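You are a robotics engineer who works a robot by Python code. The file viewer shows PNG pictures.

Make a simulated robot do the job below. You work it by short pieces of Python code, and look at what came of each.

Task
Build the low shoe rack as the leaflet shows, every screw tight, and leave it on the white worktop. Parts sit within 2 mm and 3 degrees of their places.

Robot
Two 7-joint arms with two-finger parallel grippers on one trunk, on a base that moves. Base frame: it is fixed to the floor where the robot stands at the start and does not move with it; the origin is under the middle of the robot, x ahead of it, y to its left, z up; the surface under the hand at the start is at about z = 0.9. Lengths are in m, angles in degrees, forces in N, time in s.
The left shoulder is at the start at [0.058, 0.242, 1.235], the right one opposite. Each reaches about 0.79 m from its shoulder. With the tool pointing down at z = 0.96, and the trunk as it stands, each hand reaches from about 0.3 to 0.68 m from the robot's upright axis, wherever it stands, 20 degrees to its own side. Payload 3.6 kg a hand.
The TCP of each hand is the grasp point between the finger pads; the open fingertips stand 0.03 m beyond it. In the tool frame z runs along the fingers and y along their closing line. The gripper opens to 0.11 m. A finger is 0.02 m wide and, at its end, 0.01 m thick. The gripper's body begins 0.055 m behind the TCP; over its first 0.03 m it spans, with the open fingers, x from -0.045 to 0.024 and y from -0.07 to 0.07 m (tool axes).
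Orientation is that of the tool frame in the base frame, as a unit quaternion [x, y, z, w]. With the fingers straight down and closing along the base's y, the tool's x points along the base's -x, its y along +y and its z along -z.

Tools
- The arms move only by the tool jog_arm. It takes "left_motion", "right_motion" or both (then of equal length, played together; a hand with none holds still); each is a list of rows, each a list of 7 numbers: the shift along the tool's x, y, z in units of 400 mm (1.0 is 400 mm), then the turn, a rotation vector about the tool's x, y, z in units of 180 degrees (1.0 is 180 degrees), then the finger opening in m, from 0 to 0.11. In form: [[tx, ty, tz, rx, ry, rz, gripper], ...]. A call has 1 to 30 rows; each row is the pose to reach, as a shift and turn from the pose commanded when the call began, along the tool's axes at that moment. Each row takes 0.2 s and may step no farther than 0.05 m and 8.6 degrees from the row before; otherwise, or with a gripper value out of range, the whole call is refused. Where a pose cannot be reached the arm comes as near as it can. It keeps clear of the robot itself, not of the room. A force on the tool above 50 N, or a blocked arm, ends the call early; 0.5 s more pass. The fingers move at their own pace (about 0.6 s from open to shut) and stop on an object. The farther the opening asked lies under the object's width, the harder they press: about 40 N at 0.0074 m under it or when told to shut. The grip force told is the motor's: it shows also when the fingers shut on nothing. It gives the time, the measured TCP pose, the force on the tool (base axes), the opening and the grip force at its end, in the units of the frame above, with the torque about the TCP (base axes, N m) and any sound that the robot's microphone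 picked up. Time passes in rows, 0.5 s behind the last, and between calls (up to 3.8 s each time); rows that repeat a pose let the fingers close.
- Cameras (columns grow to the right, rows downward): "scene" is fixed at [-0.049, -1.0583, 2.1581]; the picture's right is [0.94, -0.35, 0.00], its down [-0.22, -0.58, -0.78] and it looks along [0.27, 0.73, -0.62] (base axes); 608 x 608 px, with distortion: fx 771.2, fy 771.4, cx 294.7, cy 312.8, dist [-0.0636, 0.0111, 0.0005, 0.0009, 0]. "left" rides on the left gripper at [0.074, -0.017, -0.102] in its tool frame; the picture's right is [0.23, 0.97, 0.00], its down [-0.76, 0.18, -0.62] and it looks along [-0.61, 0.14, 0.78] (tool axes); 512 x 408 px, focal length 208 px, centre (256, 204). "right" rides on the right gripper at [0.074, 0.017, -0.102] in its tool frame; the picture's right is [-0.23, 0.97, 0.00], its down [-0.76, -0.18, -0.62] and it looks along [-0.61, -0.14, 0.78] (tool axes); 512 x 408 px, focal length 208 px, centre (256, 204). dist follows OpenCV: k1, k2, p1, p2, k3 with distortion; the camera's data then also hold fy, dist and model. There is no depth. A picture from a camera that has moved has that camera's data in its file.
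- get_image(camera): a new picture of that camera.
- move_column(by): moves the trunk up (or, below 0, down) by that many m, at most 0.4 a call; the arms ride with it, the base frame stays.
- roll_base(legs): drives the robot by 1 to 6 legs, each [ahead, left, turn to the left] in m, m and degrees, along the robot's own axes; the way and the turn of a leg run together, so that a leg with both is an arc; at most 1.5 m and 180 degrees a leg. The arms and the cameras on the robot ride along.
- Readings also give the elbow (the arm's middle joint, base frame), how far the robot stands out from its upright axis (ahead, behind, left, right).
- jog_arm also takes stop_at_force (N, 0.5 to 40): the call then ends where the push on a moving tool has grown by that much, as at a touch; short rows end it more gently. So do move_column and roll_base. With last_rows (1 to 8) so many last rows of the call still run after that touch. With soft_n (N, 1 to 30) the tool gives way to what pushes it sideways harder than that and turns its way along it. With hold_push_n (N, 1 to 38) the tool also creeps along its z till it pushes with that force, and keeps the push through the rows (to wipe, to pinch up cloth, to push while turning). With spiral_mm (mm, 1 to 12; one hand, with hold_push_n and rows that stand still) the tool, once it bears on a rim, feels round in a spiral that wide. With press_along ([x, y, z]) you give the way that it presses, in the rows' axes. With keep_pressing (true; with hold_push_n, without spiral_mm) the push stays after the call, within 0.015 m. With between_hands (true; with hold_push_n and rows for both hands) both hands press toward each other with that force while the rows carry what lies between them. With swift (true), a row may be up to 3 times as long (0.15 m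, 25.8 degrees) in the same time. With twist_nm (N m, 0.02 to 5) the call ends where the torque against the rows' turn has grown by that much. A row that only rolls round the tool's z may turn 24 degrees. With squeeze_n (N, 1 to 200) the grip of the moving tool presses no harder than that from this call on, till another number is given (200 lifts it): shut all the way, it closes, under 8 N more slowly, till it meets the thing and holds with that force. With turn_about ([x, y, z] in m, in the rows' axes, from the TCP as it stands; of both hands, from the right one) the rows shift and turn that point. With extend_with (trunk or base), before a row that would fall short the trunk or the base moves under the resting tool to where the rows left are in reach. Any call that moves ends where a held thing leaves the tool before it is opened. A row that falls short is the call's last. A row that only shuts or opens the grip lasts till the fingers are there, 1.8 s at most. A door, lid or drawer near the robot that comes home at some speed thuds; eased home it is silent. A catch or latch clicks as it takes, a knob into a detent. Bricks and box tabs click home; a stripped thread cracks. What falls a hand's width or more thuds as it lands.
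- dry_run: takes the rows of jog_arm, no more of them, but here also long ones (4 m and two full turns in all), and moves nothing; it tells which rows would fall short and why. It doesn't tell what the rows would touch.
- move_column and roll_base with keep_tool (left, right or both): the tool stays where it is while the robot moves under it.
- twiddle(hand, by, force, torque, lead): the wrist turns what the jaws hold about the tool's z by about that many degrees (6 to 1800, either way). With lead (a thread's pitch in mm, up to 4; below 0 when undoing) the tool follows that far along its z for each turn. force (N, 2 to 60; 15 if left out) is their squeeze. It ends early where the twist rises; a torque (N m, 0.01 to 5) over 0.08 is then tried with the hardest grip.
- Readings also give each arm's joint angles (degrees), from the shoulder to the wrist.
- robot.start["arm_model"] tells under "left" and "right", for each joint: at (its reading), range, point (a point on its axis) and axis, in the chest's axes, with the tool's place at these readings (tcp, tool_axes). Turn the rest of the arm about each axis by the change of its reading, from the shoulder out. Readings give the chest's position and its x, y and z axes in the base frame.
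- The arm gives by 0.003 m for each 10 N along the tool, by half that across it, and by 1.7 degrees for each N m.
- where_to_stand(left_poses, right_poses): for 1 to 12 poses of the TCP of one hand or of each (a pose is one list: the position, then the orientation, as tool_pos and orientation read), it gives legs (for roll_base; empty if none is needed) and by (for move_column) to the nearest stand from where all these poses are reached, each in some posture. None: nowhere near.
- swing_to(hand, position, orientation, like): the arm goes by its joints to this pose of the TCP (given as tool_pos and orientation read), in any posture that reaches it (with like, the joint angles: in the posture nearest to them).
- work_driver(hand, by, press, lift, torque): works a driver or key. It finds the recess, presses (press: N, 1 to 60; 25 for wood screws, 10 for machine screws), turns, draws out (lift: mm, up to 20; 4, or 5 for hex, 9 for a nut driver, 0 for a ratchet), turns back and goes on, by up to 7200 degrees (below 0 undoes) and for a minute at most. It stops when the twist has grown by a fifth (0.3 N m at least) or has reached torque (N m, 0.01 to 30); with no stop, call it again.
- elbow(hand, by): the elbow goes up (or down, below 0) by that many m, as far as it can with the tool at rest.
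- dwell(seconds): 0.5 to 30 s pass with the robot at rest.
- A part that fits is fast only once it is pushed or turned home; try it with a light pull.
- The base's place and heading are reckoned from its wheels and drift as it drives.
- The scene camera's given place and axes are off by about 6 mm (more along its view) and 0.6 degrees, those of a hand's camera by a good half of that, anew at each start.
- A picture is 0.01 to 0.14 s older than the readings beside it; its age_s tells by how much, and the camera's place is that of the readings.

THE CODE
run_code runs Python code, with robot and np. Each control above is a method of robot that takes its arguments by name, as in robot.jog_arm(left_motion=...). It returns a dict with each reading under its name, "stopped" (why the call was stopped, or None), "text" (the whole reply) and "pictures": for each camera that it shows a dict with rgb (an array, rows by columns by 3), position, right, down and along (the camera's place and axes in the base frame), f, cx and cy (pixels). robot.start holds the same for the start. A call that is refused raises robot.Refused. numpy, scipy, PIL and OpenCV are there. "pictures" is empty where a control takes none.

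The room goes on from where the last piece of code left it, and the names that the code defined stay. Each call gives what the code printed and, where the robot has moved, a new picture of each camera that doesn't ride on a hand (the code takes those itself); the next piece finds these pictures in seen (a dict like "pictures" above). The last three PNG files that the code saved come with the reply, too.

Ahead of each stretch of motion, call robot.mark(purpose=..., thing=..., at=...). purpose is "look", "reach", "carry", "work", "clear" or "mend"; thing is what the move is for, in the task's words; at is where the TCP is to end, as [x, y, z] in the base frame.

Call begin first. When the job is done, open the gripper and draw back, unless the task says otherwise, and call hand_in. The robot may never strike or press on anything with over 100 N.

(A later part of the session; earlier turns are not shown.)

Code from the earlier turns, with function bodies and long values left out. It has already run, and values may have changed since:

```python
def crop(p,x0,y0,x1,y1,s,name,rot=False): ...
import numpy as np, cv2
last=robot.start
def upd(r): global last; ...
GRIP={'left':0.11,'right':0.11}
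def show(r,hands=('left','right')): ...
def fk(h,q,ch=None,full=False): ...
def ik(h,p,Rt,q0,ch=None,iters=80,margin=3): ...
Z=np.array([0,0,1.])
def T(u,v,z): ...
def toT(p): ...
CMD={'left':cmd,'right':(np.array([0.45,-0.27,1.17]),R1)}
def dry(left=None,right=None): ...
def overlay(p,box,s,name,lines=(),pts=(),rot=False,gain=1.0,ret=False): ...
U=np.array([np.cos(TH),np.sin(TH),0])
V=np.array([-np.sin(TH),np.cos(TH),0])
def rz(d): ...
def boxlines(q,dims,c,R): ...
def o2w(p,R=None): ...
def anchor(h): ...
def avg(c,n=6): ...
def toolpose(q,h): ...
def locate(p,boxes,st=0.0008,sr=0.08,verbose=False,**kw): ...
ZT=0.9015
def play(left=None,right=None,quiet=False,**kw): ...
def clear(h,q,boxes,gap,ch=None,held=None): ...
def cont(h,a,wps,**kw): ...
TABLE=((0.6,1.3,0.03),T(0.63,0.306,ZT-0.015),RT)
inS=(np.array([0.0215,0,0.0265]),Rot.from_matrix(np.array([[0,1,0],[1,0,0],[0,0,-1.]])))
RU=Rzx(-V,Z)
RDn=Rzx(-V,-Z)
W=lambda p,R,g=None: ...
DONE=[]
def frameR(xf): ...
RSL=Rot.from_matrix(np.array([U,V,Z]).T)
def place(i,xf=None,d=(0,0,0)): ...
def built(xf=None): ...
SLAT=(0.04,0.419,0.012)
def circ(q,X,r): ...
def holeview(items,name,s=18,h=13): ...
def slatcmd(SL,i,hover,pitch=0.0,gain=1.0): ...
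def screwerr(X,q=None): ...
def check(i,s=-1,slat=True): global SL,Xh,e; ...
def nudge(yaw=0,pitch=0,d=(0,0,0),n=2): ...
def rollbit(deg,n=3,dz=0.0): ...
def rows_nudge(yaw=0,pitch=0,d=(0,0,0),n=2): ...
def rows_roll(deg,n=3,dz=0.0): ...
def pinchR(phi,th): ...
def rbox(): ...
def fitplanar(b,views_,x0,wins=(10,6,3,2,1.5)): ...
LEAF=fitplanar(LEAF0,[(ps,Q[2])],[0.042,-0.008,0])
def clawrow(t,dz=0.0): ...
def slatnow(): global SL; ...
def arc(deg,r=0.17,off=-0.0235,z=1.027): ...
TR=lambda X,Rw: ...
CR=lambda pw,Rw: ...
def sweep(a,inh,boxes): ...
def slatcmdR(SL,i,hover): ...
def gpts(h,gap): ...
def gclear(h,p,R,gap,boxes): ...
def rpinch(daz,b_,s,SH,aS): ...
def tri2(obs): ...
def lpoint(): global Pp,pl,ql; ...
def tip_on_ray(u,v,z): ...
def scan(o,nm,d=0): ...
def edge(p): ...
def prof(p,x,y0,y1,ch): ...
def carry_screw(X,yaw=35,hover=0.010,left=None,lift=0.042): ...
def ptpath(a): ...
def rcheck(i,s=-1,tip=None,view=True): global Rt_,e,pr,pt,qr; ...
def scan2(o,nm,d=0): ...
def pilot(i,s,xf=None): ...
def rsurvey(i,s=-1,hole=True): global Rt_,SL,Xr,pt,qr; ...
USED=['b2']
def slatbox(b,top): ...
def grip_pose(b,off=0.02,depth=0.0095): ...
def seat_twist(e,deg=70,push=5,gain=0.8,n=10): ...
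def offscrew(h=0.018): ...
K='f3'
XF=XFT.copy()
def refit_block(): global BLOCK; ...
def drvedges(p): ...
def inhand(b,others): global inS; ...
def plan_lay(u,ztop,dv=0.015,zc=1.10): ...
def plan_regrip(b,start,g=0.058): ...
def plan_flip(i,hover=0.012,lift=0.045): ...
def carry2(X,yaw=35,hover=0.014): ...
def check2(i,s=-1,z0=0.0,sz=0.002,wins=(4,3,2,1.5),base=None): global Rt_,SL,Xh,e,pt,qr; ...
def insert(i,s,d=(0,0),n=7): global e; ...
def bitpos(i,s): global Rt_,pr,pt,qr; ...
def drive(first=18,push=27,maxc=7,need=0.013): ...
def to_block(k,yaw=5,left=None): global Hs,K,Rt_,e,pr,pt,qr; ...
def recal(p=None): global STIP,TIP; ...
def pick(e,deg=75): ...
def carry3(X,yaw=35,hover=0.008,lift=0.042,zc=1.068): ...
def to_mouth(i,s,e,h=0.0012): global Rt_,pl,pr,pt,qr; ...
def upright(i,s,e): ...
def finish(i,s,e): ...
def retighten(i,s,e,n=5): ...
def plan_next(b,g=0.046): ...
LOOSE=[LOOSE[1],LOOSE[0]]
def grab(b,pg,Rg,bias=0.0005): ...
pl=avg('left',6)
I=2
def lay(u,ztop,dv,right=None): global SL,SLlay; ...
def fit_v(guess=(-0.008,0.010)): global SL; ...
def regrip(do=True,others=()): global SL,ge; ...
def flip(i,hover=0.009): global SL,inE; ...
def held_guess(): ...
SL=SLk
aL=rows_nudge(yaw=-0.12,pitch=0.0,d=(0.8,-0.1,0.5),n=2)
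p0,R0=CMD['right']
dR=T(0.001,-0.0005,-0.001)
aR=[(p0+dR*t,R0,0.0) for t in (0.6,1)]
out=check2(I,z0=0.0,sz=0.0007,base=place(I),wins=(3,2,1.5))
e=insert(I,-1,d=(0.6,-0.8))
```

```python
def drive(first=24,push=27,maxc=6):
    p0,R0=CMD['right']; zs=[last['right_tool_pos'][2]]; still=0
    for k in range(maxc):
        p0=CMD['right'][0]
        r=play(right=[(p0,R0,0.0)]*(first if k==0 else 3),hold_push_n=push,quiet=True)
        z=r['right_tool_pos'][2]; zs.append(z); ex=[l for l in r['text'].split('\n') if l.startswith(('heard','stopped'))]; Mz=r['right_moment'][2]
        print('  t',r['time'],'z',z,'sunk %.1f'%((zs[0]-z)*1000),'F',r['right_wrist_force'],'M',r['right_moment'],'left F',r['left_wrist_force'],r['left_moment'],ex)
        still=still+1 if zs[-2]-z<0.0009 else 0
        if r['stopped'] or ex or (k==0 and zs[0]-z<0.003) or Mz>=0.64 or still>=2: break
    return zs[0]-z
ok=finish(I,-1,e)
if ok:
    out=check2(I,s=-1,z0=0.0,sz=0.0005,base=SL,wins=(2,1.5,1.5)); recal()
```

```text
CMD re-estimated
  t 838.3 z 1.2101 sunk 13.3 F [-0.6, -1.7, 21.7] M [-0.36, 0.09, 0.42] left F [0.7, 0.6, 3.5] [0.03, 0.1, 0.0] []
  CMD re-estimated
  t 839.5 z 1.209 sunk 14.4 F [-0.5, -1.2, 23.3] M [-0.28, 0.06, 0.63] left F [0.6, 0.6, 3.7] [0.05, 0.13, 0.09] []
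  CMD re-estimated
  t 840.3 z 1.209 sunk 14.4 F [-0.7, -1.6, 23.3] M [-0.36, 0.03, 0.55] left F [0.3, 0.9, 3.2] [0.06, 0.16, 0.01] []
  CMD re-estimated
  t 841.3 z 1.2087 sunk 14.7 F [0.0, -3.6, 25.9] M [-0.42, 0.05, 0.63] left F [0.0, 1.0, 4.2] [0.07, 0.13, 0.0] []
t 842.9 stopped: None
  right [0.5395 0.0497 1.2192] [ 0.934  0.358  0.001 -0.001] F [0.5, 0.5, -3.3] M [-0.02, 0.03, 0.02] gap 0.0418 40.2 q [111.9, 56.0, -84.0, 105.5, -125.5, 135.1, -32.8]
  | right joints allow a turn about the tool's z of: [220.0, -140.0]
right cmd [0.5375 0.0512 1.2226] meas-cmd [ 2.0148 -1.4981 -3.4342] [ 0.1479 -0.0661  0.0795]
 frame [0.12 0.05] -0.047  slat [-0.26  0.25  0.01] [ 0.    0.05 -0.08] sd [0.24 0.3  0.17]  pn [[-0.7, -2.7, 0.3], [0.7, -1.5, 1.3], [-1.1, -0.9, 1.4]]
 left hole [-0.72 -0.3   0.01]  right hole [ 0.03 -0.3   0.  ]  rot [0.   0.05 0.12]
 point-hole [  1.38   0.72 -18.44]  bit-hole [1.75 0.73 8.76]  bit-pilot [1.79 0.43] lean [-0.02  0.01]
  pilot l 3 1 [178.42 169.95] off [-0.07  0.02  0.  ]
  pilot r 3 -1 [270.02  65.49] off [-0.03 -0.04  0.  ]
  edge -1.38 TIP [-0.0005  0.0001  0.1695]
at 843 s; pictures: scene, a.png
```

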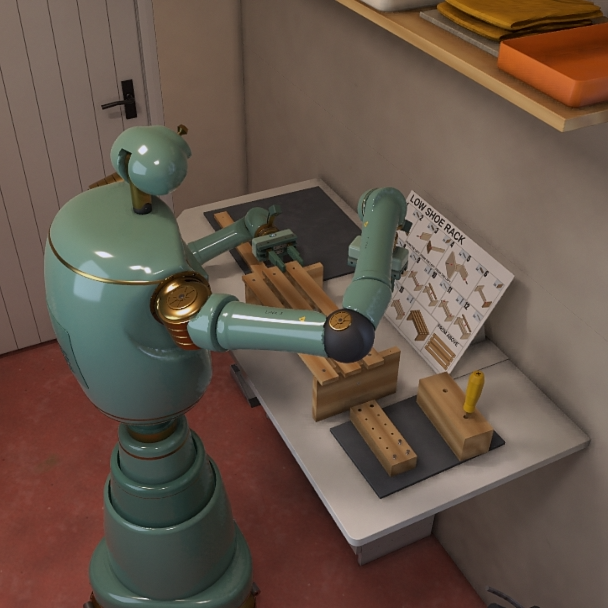

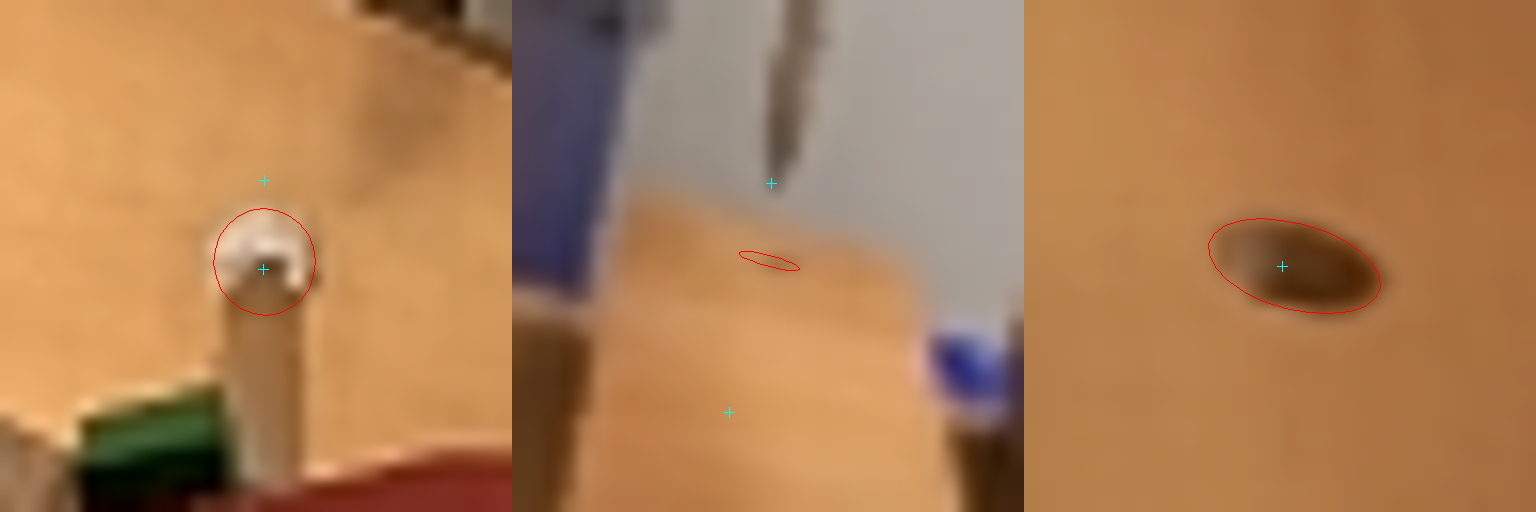

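```python
to_block('b4',yaw=-40)
e=pick(e,deg=70)
```

```text
clearance 0.008 17
t 846.9 stopped: None
  right [ 0.534  -0.1342  1.139 ] [ 0.959 -0.284  0.    -0.002] F [-0.6, -0.9, -2.8] M [-0.02, -0.02, 0.03] gap 0.0418 40.3 q [102.2, 80.6, -85.9, 102.4, -130.4, 125.4, 18.5]
  | right joints allow a turn about the tool's z of: [160.0, -190.0]
right cmd [ 0.5334 -0.1333  1.1409] meas-cmd [ 0.6083 -0.8509 -1.9   ] [ 0.2196 -0.0653  0.1436]
  pose fix [ 1.4531 -1.7551  0.0175] [-0.0368 -0.0155 -0.0375]
  edge -1.26 TIP [-0.0006  0.0001  0.1695]
  head b4 px [252.15 113.26] r 3.83 n 24 off [ 0.83 -1.71  0.28]
 tip-head [ 0.66 -1.78 13.96]
  pose fix [ 0.5889 -1.2421  1.7456] [-0.0065 -0.0037 -0.0223]
tip - target [-0.35 -2.37  4.43]
  pose fix [ 1.0663 -1.6548  1.9793] [-0.0148 -0.0091 -0.0279]
tip - target [-0.16 -0.32  3.67]
  CMD re-estimated
t 851.6 stopped: None
  right [ 0.534  -0.1319  1.1201] [ 0.947  0.32   0.001 -0.001] F [0.4, -0.7, 3.1] M [-0.05, 0.0, 0.04] gap 0.0418 39.9 q [101.0, 81.1, -87.8, 103.3, -128.4, 120.7, -48.8]
  | right joints allow a turn about the tool's z of: [220.0, -120.0]
right cmd [ 0.5339 -0.1317  1.1194] meas-cmd [ 0.0539 -0.1572  0.6611] [ 0.145  -0.0725  0.4772]
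  pose fix [ 0.8453 -1.8495  1.1708] [-0.0035 -0.0087  0.0495]
tip - target [ 0.42  1.03 -2.08]
at 852 s; pictures: scene, a.png
```

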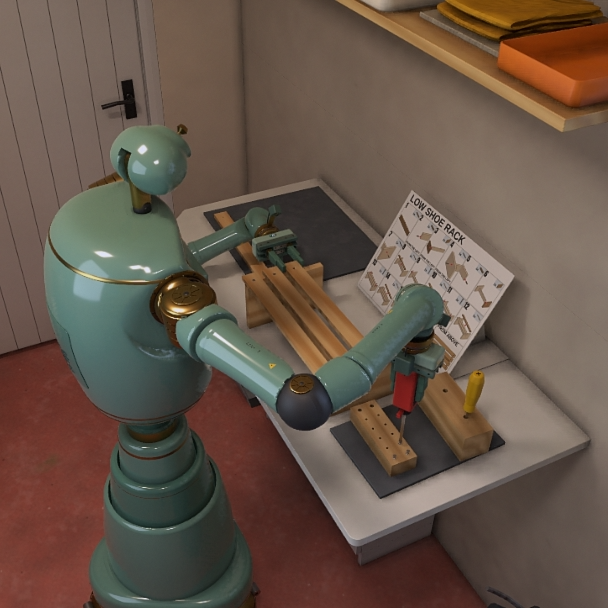

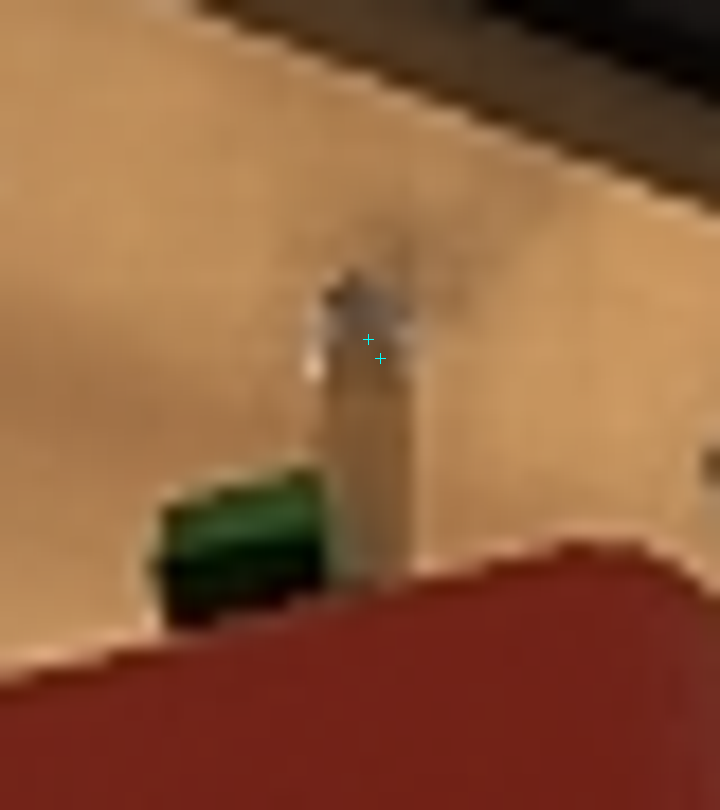

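```python
USED.append(K)
aR=carry3(pilot(I,1)+Z*0.012+V*0.0015,yaw=35)
r=dry(right=aR)
robot.mark(purpose='carry',thing='30 mm screw to the left hole of slat 3',at=[float(x) for x in aR[-1][0]])
play(right=aR)
out=check2(I,s=1,z0=0.0,sz=0.0005,base=SL,wins=(2,1.5,1.5)); crop(pl,220,80,320,200,8,'c.png')
```

```text
screw clearance 0.016 25
every row is in reach
t 860.1 stopped: None
  right [0.4975 0.4094 1.2459] [0.933 0.359 0.    0.   ] F [0.3, -0.5, -2.7] M [0.04, -0.03, -0.02] gap 0.0418 39.7 q [110.1, -5.4, -76.1, 68.6, -131.0, 135.9, -8.3]
  | right joints allow a turn about the tool's z of: [200.0, -170.0]
right cmd [0.4982 0.4073 1.2475] meas-cmd [-0.7411  2.1354 -1.5624] [0.     0.     0.2275]
 frame [0.12 0.03] -0.031  slat [ 0.22 -0.06 -0.03] [-0.    0.07 -0.06] sd [0.25 0.33 0.15]  pn [[-0.7, -2.4, 0.3], [1.1, -1.4, 0.3], [-1.5, -1.5, 2.1]]
 left hole [-0.53 -0.37 -0.04]  right hole [ 0.06 -0.37 -0.02]  rot [-0.    0.07  0.09]
 point-hole [-0.84  0.29  7.08]  bit-hole [-0.43  0.29 34.28]  bit-pilot [-0.83 -0.08] lean [-0.09  0.01]
  pilot l 3 1 [178.81 170.  ] off [-0.08 -0.07  0.  ]
at 860 s; pictures: scene, a.png, c.png
```

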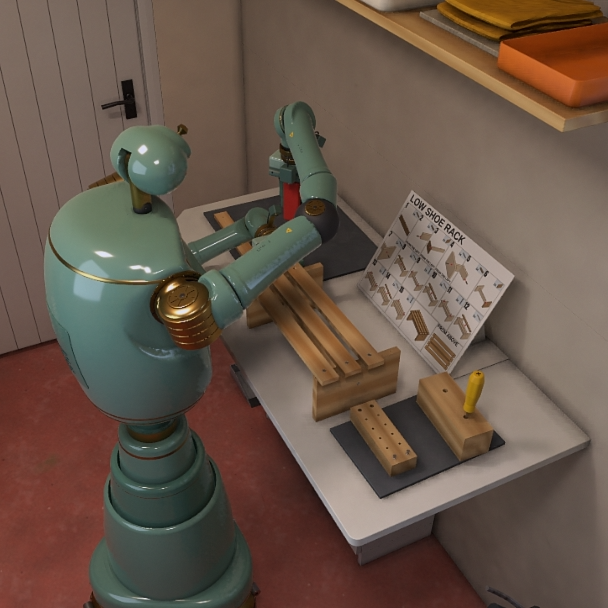

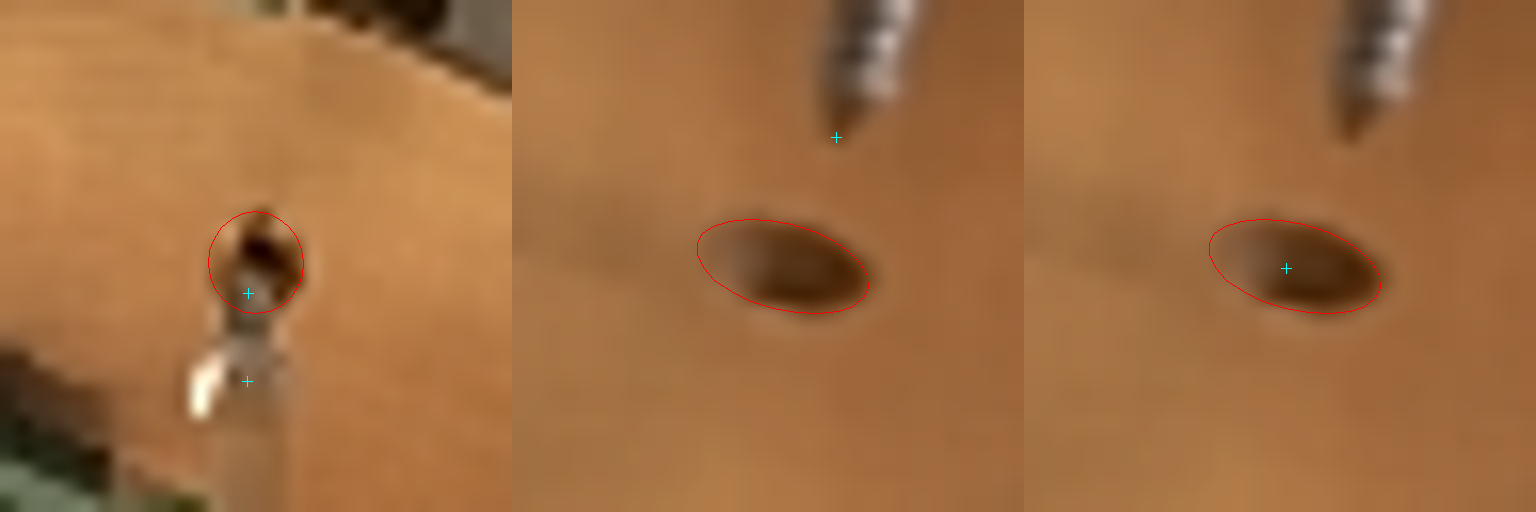

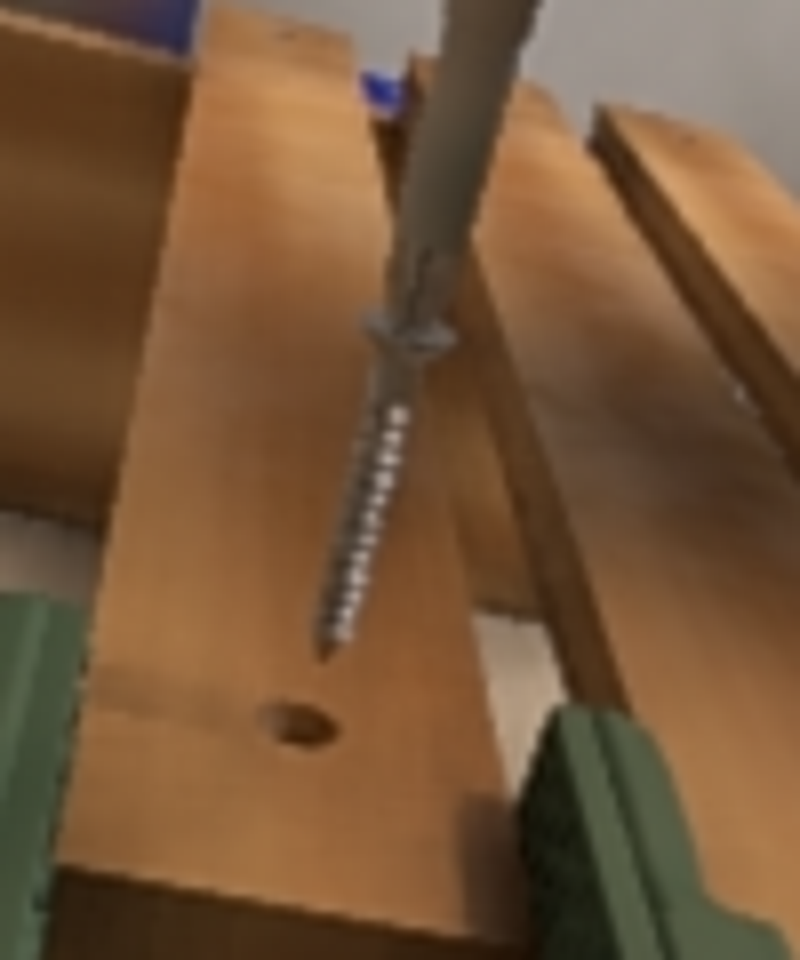

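```python
e=to_mouth(I,1,e)
if np.hypot(*e[:2])<0.0015:
    e=insert(I,1,d=-0.7*toT(e)[:2]*1000)
    pl=avg('left',4); crop(pl,220,100,300,200,9,'c.png')
```

```text
pose fix [-0.2479 -1.095   0.7961] [0.0468 0.0235 0.0079]
 point-hole [-1.41  0.21  2.41]
at 862 s; pictures: scene, b.png
```

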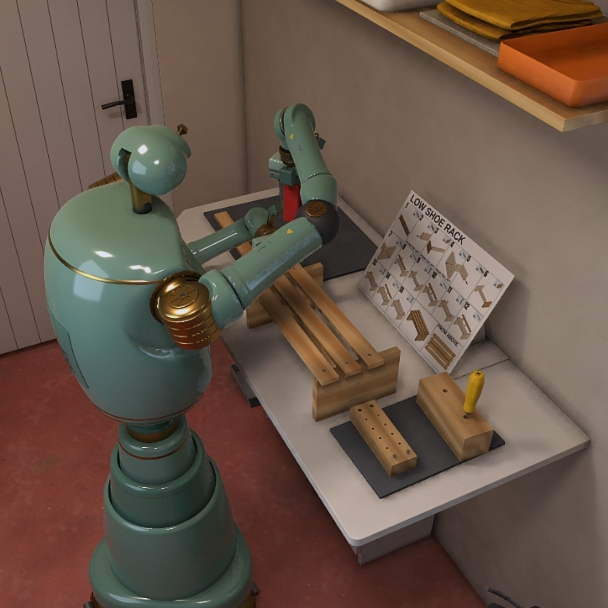

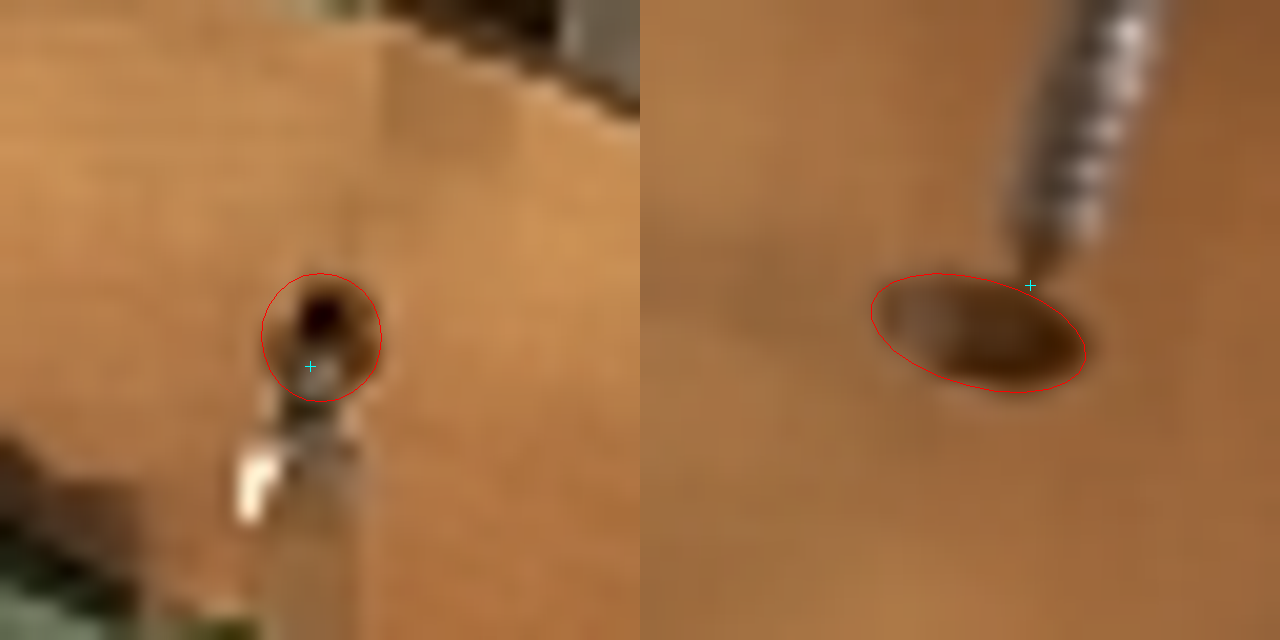

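```python
e=insert(I,1,d=(1.4,0.0))
pl=avg('left',4); crop(pl,220,100,300,200,9,'c.png')
```

```text
None [0.1, -0.1, -2.8]
  CMD re-estimated
t 864.3 stopped: None
  right [0.4981 0.4082 1.2239] [ 0.933  0.359 -0.002  0.   ] F [0.0, -0.3, 2.9] M [-0.1, 0.05, 0.04] gap 0.0418 40.4 q [107.3, -4.9, -76.7, 70.6, -131.6, 133.8, -6.3]
  | right joints allow a turn about the tool's z of: [190.0, -170.0]
right cmd [0.4978 0.4081 1.2229] meas-cmd [0.3431 0.1218 0.9798] [-0.0819  0.2141  0.2275]
  pose fix [ 1.5155 -1.6735  1.0601] [ 0.0343 -0.0075  0.0791]
 bit over slat top, from pilot [ 0.22  0.01 12.39] lean [-0.2  -0.09]
at 865 s; pictures: scene, a.png, c.png
```

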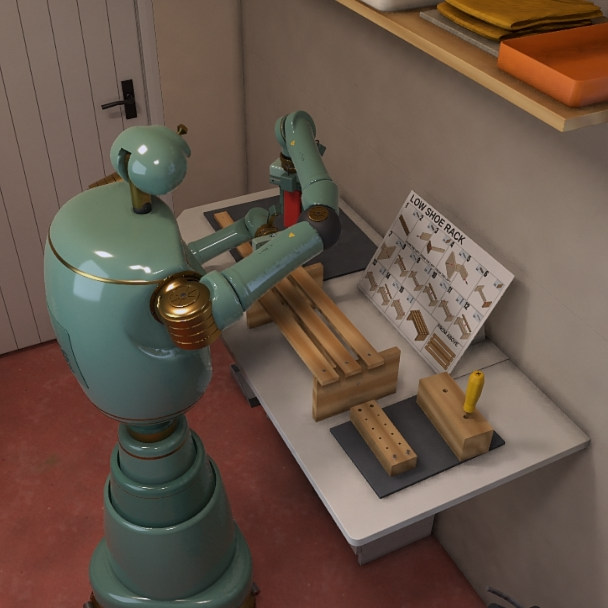

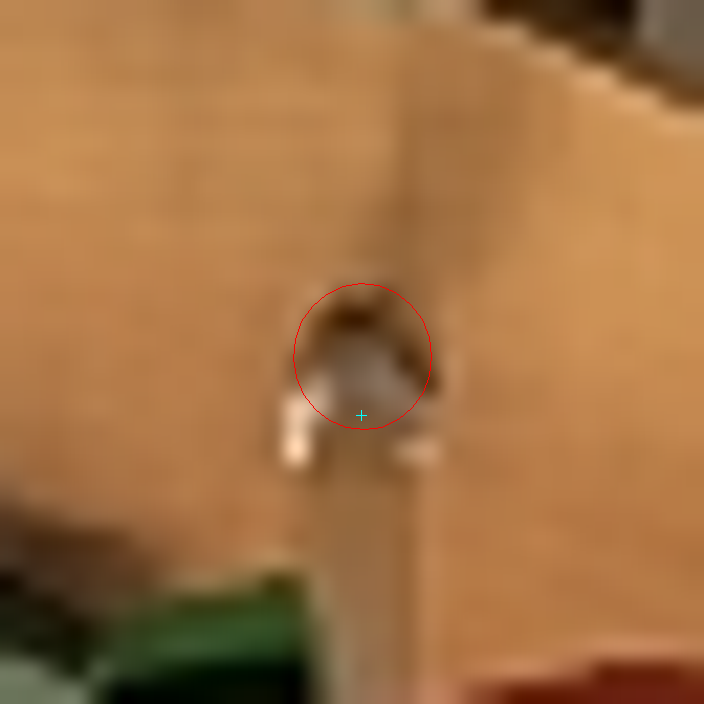

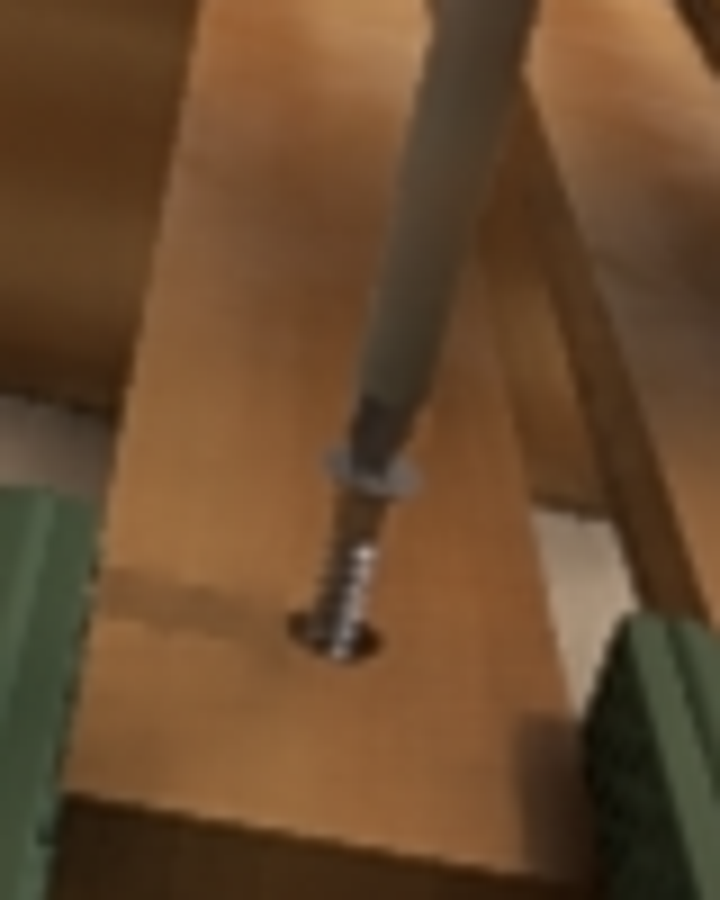

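```python
def drive(first=25,push=27,maxc=5):
    p0,R0=CMD['right']; zs=[last['right_tool_pos'][2]]; still=0; hi=0
    for k in range(maxc):
        p0=CMD['right'][0]
        r=play(right=[(p0,R0,0.0)]*(first if k==0 else 3),hold_push_n=push,quiet=True)
        z=r['right_tool_pos'][2]; zs.append(z); ex=[l for l in r['text'].split('\n') if l.startswith(('heard','stopped'))]; Mz=r['right_moment'][2]
        print('  t',r['time'],'z',z,'sunk %.1f'%((zs[0]-z)*1000),'F',r['right_wrist_force'],'M',r['right_moment'],'left F',r['left_wrist_force'],r['left_moment'],ex)
        still=still+1 if zs[-2]-z<0.0009 else 0
        if r['stopped'] or ex or (k==0 and zs[0]-z<0.003) or (k>0 and Mz>=0.58 and z<1.2098) or still>=2: break
    return zs[0]-z
ok=finish(I,1,e)
if ok:
    out=check2(I,s=1,z0=0.0,sz=0.0005,base=SL,wins=(2,1.5,1.5)); recal(); crop(pl,220,100,360,210,9,'c.png')
```

```text
CMD re-estimated
  t 869.9 z 1.2103 sunk 13.6 F [-0.7, 0.4, 21.7] M [-0.08, 0.06, 0.41] left F [4.4, 2.5, 4.3] [-0.05, 0.1, -0.34] []
  CMD re-estimated
  t 870.9 z 1.2081 sunk 15.8 F [0.2, -1.0, 23.0] M [-0.15, -0.01, 0.63] left F [3.4, 0.8, 3.9] [-0.08, 0.11, -0.03] []
t 871.9 stopped: None
  right [0.4983 0.4081 1.2202] [0.933 0.36  0.    0.   ] F [0.3, 0.5, -2.4] M [-0.01, 0.03, 0.01] gap 0.0418 40.2 q [107.0, -4.6, -77.1, 71.2, -131.0, 132.7, -5.3]
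  | right joints allow a turn about the tool's z of: [190.0, -170.0]
right cmd [0.4974 0.4075 1.2237] meas-cmd [ 0.903   0.5645 -3.5143] [0.     0.     0.3345]
 frame [-0.02 -0.  ] -0.027  slat [ 0.01  0.04 -0.02] [ 0.    0.05 -0.02] sd [0.25 0.33 0.15]  pn [[-1.1, -1.6, 0.7], [-0.2, -1.7, 1.0], [-1.5, -1.4, 2.1]]
 left hole [-0.5  -0.31 -0.01]  right hole [ 0.1  -0.31 -0.04]  rot [0.   0.05 0.1 ]
 point-hole [  1.05   0.45 -19.27]  bit-hole [1.39 0.5  7.93]  bit-pilot [1.02 0.18] lean [ 0.04 -0.07]
  pilot l 3 1 [179.08 170.  ] off [-0.1  -0.18  0.  ]
  edge -1.33 TIP [-0.0005  0.0001  0.1695]
at 872 s; pictures: scene, a.png, c.png
```

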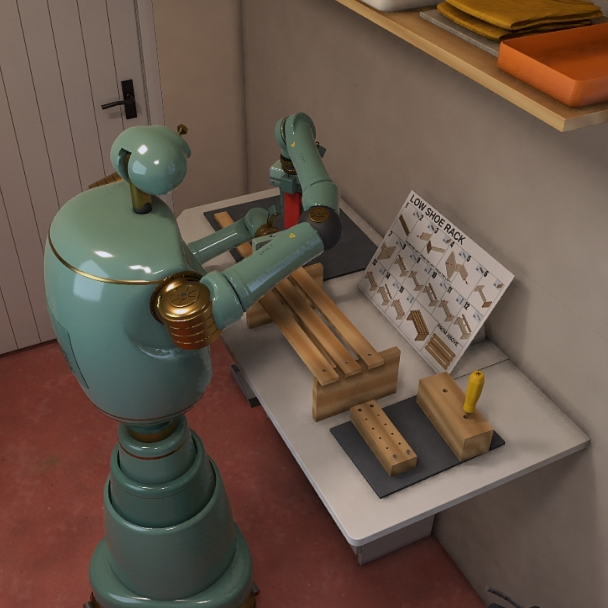

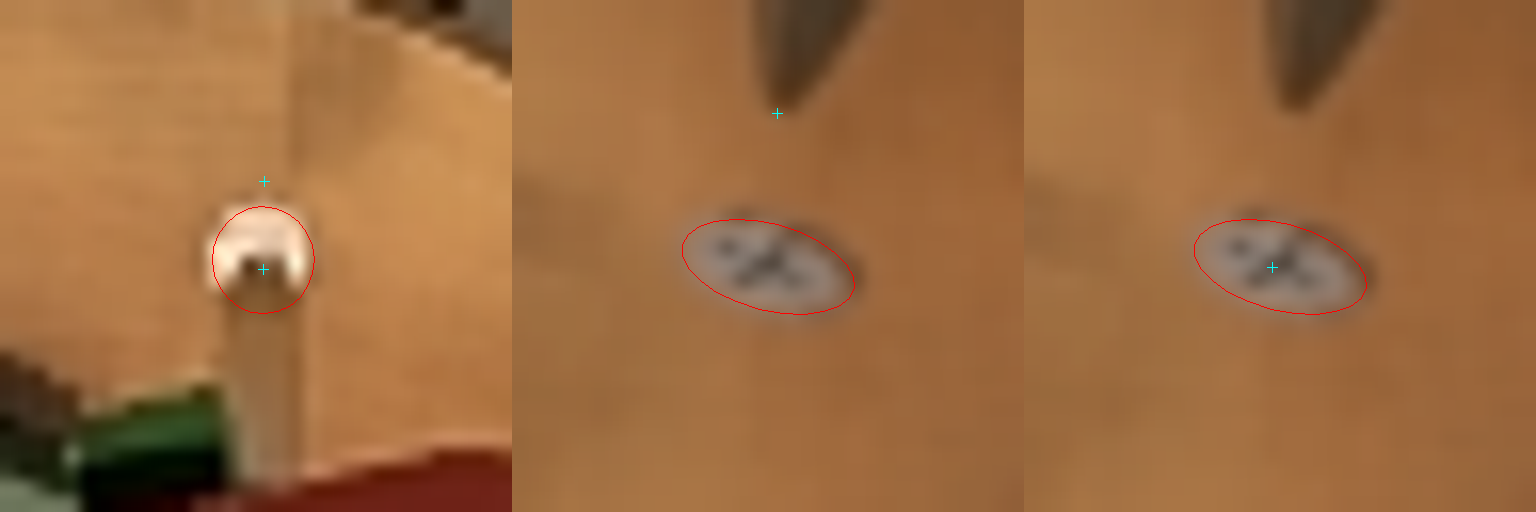

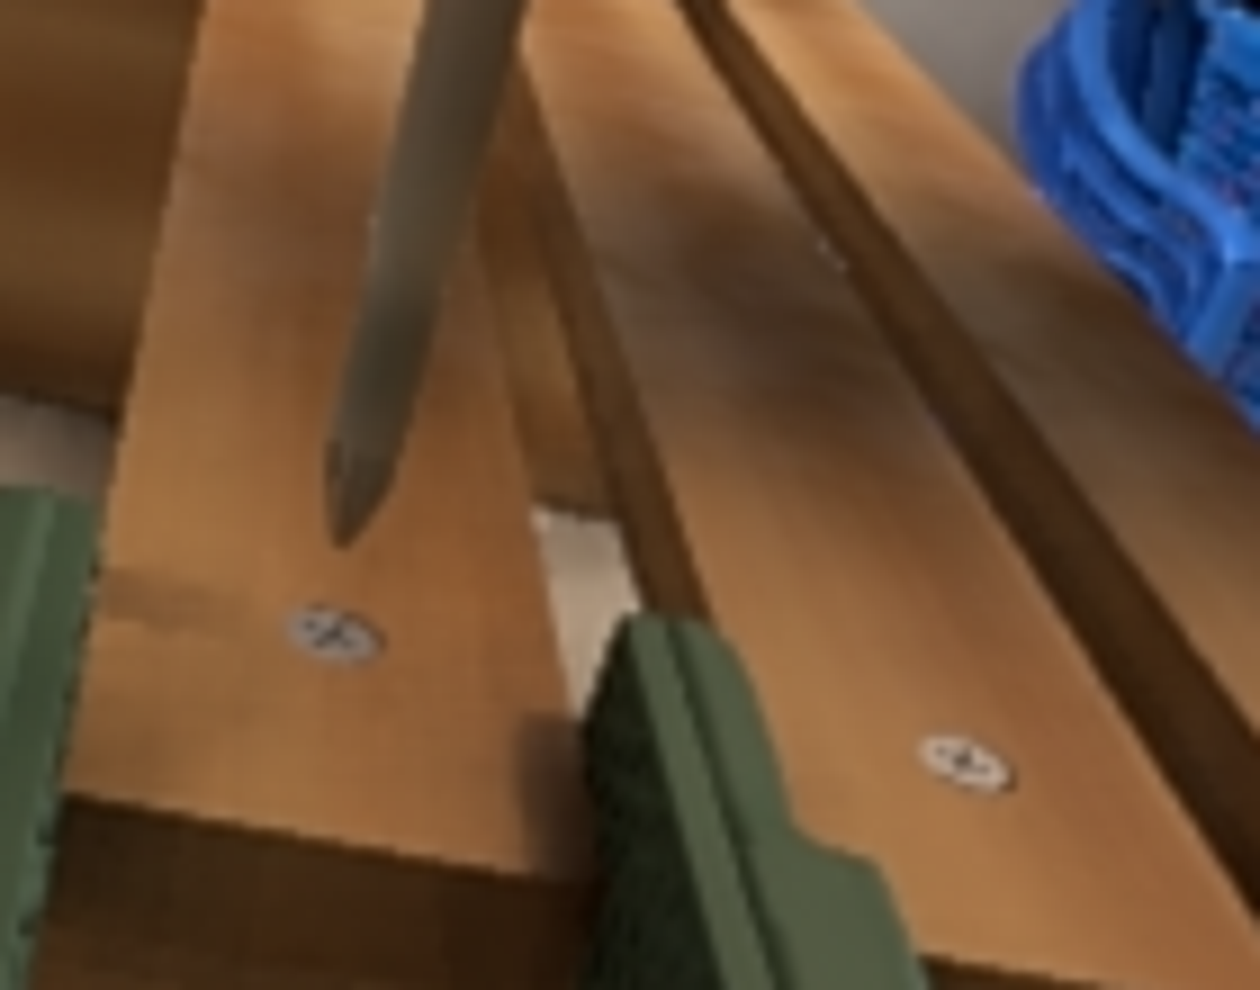

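```python
DONE.append((-0.0002,-0.0003,0.0)); FR=built()
aL,pg,Rg=plan_next(LOOSE[0],g=0.05)
def simarm(a,h='left',boxes=None,every=4):
    q=np.array(last[h+'_joint angles'])
    for k,(p,R,g) in enumerate(a):
        q,e_=ik(h,p,R,q)
        if k%every==0 or k==len(a)-1: print(q.round(),round(e_*1000,1),toT(o2w(fk(h,q,None,True)[2][3])).round(3),np.round(clear(h,q,boxes or [TABLE,FR[1],FR[3],LEAF],g or 0.04),3))
simarm(aL); r=dry(left=aL)
```

```text
ik [  43.   62.  -41.  100. -150.  115. -104.] 2.787239924428139e-05 20 clear [0.073 0.04  0.401 0.062 0.02  0.021 0.013]
[  21.   17.   -6.   95. -104.  100. -103.] 0.0 [0.258 0.6   0.981] [0.034 0.003 0.054 0.179]
[  21.   24.   -3.   93. -100.  106. -107.] 0.0 [0.256 0.634 0.993] [0.046 0.058 0.068 0.21 ]
[  26.   40.   -7.   95. -108.  111. -105.] 0.0 [0.263 0.709 1.047] [0.1   0.129 0.121 0.236]
[  36.   54.  -20.  100. -124.  116. -103.] 0.0 [0.27  0.757 1.111] [0.103 0.192 0.182 0.267]
[  49.   61.  -41.  105. -147.  124. -103.] 0.0 [0.281 0.775 1.157] [0.087 0.209 0.204 0.308]
[  43.   62.  -41.  100. -150.  115. -104.] 0.0 [0.266 0.777 1.145] [0.032 0.223 0.218 0.305]
every row is in reach
at 872 s; pictures: scene
```

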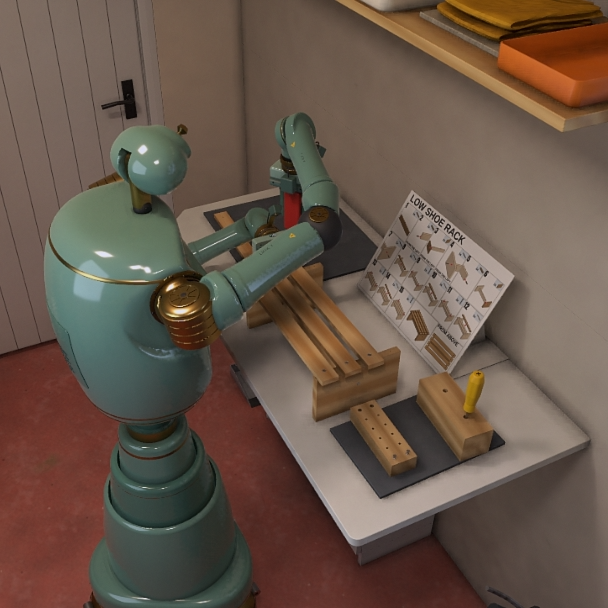

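```python
to_block('f5',yaw=-40,left=aL)
pl=avg('left',6); ql=locate(pl,LOOSE,st=0.002,sr=0.15); ptL,RtL=toolpose(ql,'left'); print('left tool - grip',LOOSE[0][2].inv().apply(ptL-pg)*1000,np.degrees((RtL*Rg.inv()).as_rotvec()))
overlay(ql,(140,0,460,260),3,'b.png',lines=boxlines(ql,*LOOSE[0]))
print(last['left_elbow'],last['right_elbow'])
I=3
def sim_cycle(q0,u=0.536,dv=0.035):
    zt=ZT+XF[6]+0.142; Rs=frameR(XF)*RSL; c=T(XF[0],XF[1],zt+0.006)+frameR(XF).apply(U*(u-XF[0])+V*dv); Rt=Rs*inS[1].inv(); p=c-Rt.apply(inS[0])
    g0=GRIP['left']; st=W(pg,Rg,0.0)
    a=cont('left',[st],[W(pg*[1,1,0]+Z*1.108-V*0.03,Rt,0.0),W(p+V*0.05+Z*0.03,Rt,0.0),W(p,Rt,0.0)],step=0.036)
    a,ge_,D=plan_regrip((SLAT,c,Rs),a)
    t=place(3); pe=t[1]+t[2].apply([0,0.2145,0.0055])
    a=cont('left',a,[W(ge_,RDn,0.0),W(ge_+Z*0.04,RDn,0.0),W(ge_+Z*0.04,RDn*rz(90),0.0),W(pe+Z*0.04,RU,0.0),W(pe,RU,0.0)],step=0.03)
    q=np.array(q0); out=[]
    for p,R,g in a:
        q,e_=ik('left',p,R,q); out.append((q,e_,fk('left',q,None,True)[2][3],clear('left',q,[TABLE,FR[3],LEAF],0.04)))
    for o in out[::8]+[out[-1]]: print(o[0].round(),round(o[1]*1000,1),toT(o2w(o[2])).round(3),np.round(o[3],3))
sim_cycle(last['left_joint angles'])
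print(); sim_cycle(ik('left',*CMD['left'],[85,66,-92,100,-130,95,-95])[0])
```

```text
clearance 0.02 19
t 876.4 stopped: None
  left [0.4561 0.7306 0.9658] [ 0.729 -0.685 -0.003 -0.002] F [0.4, -0.2, -0.6] M [0.02, -0.02, 0.0] gap 0.0502 0.1 q [45.4, 63.5, -44.9, 100.5, -147.1, 113.0, -102.6]
  right [ 0.5049 -0.1649  1.1409] [ 0.958 -0.286  0.001 -0.002] F [0.1, 0.7, -2.3] M [0.01, 0.03, 0.02] gap 0.0418 39.7 q [104.3, 87.6, -86.8, 105.4, -131.5, 127.3, 13.7]
  | left joints allow a turn about the tool's z of: [80.0, -280.0]
  | right joints allow a turn about the tool's z of: [160.0, -180.0]
left cmd [0.4556 0.7278 0.9638] meas-cmd [0.4622 2.7515 2.    ] [ 0.4019  0.0953 -0.5101]
right cmd [ 0.5069 -0.1653  1.1409] meas-cmd [-1.9979  0.4307  0.    ] [ 0.187  -0.1752 -0.1087]
  pose fix [ 0.7233 -0.6898  1.3179] [ 0.0074 -0.0129  0.0459]
  edge -1.36 TIP [-0.0005  0.0001  0.1695]
  head f5 px [253.15 111.14] r 3.98 n 24 off [-1.41 -1.16 -0.28]
 tip-head [ 0.8   0.07 18.18]
  pose fix [-1.4431 -0.1037 -1.2055] [0.0103 0.0169 0.1682]
left tool - grip [ 0.3591  0.53   23.4046] [ 0.2135  0.1048 -0.2912]
[0.1766, 0.8063, 1.1539] [0.2409, -0.2612, 1.2669]
[  42.   62.  -44.   99. -147.  109. -101.] 0.0 [0.265 0.776 1.144] [0.01  0.218 0.297]
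[  72.   52.  -54.  111. -155.  145.  -95.] 0.0 [0.35  0.742 1.197] [0.177 0.173 0.285]
[  81.    8.  -68.   93. -160.  143.  -67.] 0.0 [0.458 0.527 1.198] [0.171 0.066 0.223]
[  70.   19.  -49.  104. -160.  145.  -45.] 0.0 [0.434 0.59  1.153] [0.192 0.083 0.235]
[  45.   21.  -12.  106. -159.  152.  -15.] 0.0 [0.362 0.618 1.057] [0.095 0.096 0.24 ]
[  31.   11.   14.   98. -161.  159.   15.] 0.0 [0.31  0.575 0.999] [0.04  0.092 0.239]
[  26.   -6.   25.   95. -161.  155.   47.] 0.0 [0.287 0.488 0.98 ] [0.029 0.062 0.203]
[  26.   -3.   20.   99. -146.  143.   11.] 0.0 [0.287 0.504 0.979] [0.029 0.069 0.218]
[  26.    3.   13.   96. -132.  129.  -41.] 0.0 [0.289 0.53  0.981] [0.029 0.104 0.2  ]
[  31.    6.    4.   87. -123.  116.  -97.] 0.0 [0.314 0.545 0.996] [0.036 0.097 0.156]
[  30.    7.    2.   80. -121.  114. -112.] 0.0 [0.31  0.549 0.994] [0.035 0.098 0.134]

[  77.   68.  -91.   99. -125.   88.  -87.] 0.0 [0.285 0.789 1.217] [0.01  0.218 0.297]
[  97.   57.  -85.  111. -126.  117.  -76.] 0.0 [0.342 0.758 1.269] [0.177 0.173 0.285]
[  94.   11.  -83.   93. -131.  119.  -50.] 0.0 [0.463 0.543 1.26 ] [0.171 0.066 0.223]
[  84.   27.  -67.  104. -130.  118.  -25.] 0.0 [0.439 0.626 1.217] [0.192 0.083 0.235]
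[  56.   41.  -36.  106. -115.  111.   11.] 0.0 [0.356 0.703 1.125] [0.163 0.096 0.24 ]
[  31.   39.  -13.   98. -101.  105.   46.] 0.0 [0.283 0.701 1.052] [0.098 0.092 0.239]
[ 21.  25.  -8.  95. -95.  98.  77.] 0.0 [0.256 0.64  0.997] [0.049 0.062 0.203]
[ 22.  26.  -8.  99. -94.  96.  31.] 0.0 [0.263 0.642 1.001] [0.055 0.069 0.218]
[ 25.  25. -10.  96. -93.  95. -29.] 0.0 [0.276 0.639 1.005] [0.056 0.104 0.2  ]
[ 33.  22. -15.  87. -94.  93. -91.] 0.0 [0.312 0.621 1.017] [0.057 0.097 0.156]
[  32.   21.  -17.   80.  -94.   94. -107.] 0.0 [0.31  0.614 1.013] [0.053 0.098 0.134]
at 876 s; pictures: scene, a.png, b.png
```

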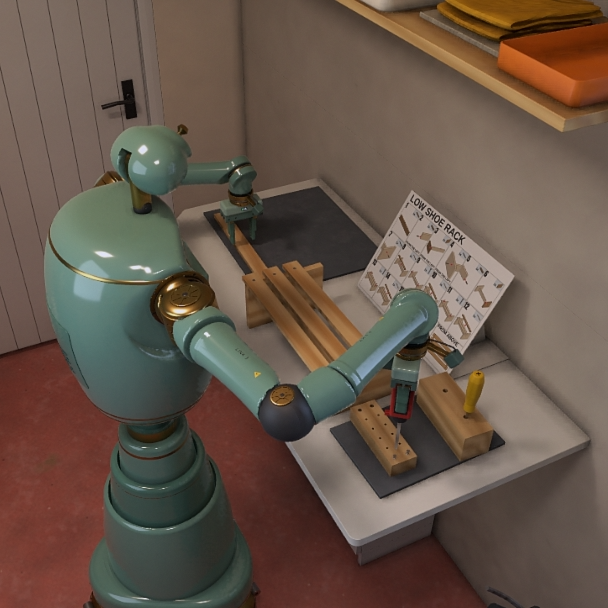

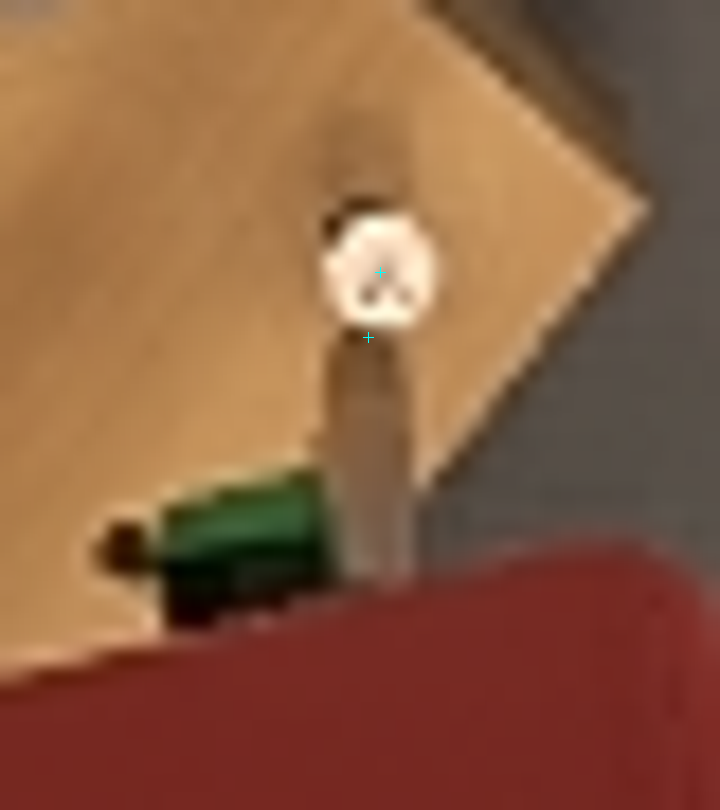

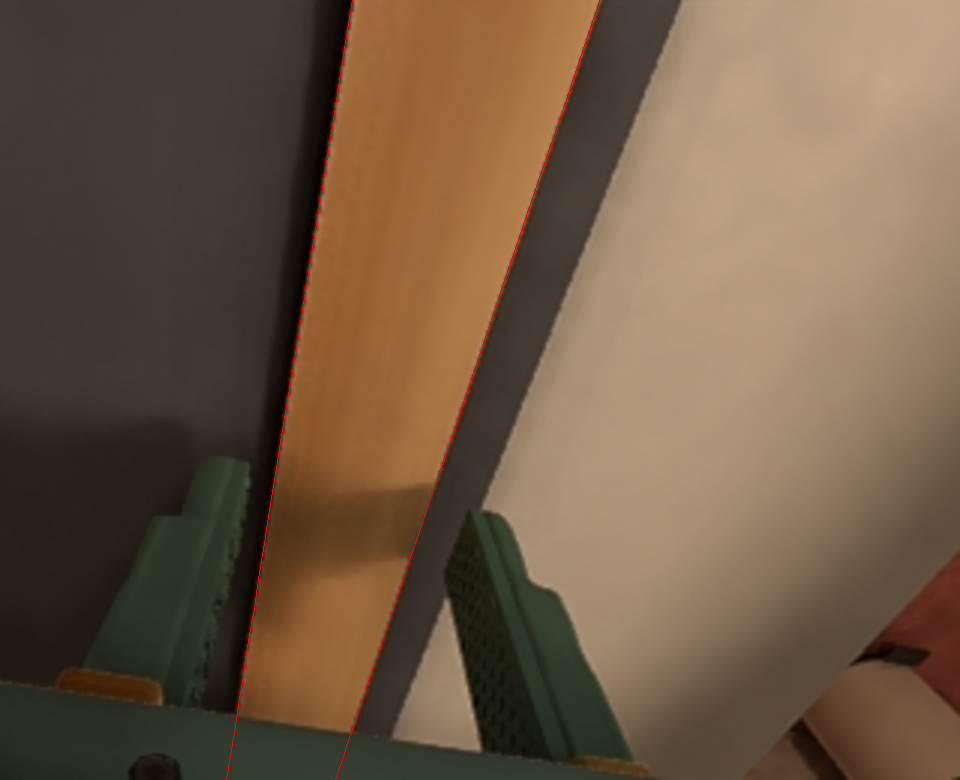

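```python
robot.mark(purpose='reach',thing='slat 4 (elbow up, for the flip)',at=[float(x) for x in CMD['left'][0]])
r=upd(robot.elbow(hand='left',by=0.12)); show(r,['left']); print(r['left_elbow'])
pl=avg('left',6); ql=locate(pl,LOOSE,st=0.002,sr=0.15); ptL,RtL=toolpose(ql,'left'); print('left tool - grip',LOOSE[0][2].inv().apply(ptL-pg)*1000,np.degrees((RtL*Rg.inv()).as_rotvec()))
print(grab(LOOSE[0],pg,Rg,bias=0.0)); anchor('left')
e=pick(e,deg=70)
pl=avg('left',6); inhand(LOOSE[0],[])
```

```text
t 878.5 stopped: None
  left [0.4561 0.7305 0.9658] [ 0.729 -0.684 -0.003 -0.001] F [0.6, -0.4, 0.6] M [0.0, 0.03, 0.0] gap 0.0502 0.1 q [104.4, 66.6, -121.7, 100.4, -113.1, 78.9, -83.2]
[0.2043, 0.8134, 1.2693]
  pose fix [-1.4295 -0.103  -1.2162] [0.0125 0.0168 0.1772]
left tool - grip [ 0.294   0.3409 23.3909] [ 0.2245  0.0607 -0.2568]
t 879.8 stopped: None
  left [0.4558 0.7272 0.9408] [ 0.732 -0.681  0.001 -0.001] F [-0.3, 0.4, 0.0] M [0.01, 0.01, 0.03] gap 0.0459 0.0 q [100.3, 65.7, -121.3, 99.0, -113.2, 74.6, -80.8]
  | left joints allow a turn about the tool's z of: [90.0, -260.0]
left cmd [0.4554 0.7274 0.9404] meas-cmd [ 0.4046 -0.1948  0.3896] [ 0.2305 -0.1009 -0.197 ]
t 880.5 stopped: None
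  left [0.4564 0.7274 0.9409] [ 0.732 -0.681 -0.001 -0.001] F [0.0, 0.5, 0.1] M [0.0, 0.01, 0.01] gap 0.0391 39.9 q [100.3, 65.5, -121.3, 98.8, -113.1, 74.8, -80.9]
  | left joints allow a turn about the tool's z of: [90.0, -260.0]
left cmd [0.4554 0.7274 0.9404] meas-cmd [1.0046 0.0052 0.4896] [ 0.3864  0.0672 -0.1973]
True
  pose fix [ 1.4479 -1.158   0.9892] [ 0.0052 -0.0144  0.0442]
tip - target [-0.55 -0.76  2.93]
  CMD re-estimated
t 884.7 stopped: None
  right [ 0.5048 -0.163   1.1215] [ 0.948  0.317 -0.001  0.001] F [-0.3, -0.5, 2.3] M [-0.02, 0.04, -0.01] gap 0.0418 39.6 q [98.9, 88.2, -85.1, 106.5, -129.5, 121.9, -53.1]
  | right joints allow a turn about the tool's z of: [220.0, -120.0]
right cmd [ 0.5047 -0.1632  1.1208] meas-cmd [0.0754 0.1609 0.6539] [-0.145   0.0725  0.1147]
  pose fix [ 0.3517 -1.4277 -0.1227] [-0.0054 -0.0052  0.0989]
tip - target [ 0.11  0.63 -2.35]
  pose fix [-1.9941 -0.1424 -0.0765] [0.0032 0.0235 0.0918]
 inS [0.0191 0.0001 0.0254] [-0.08  0.29  0.21]
at 887 s; pictures: scene, a.png
```

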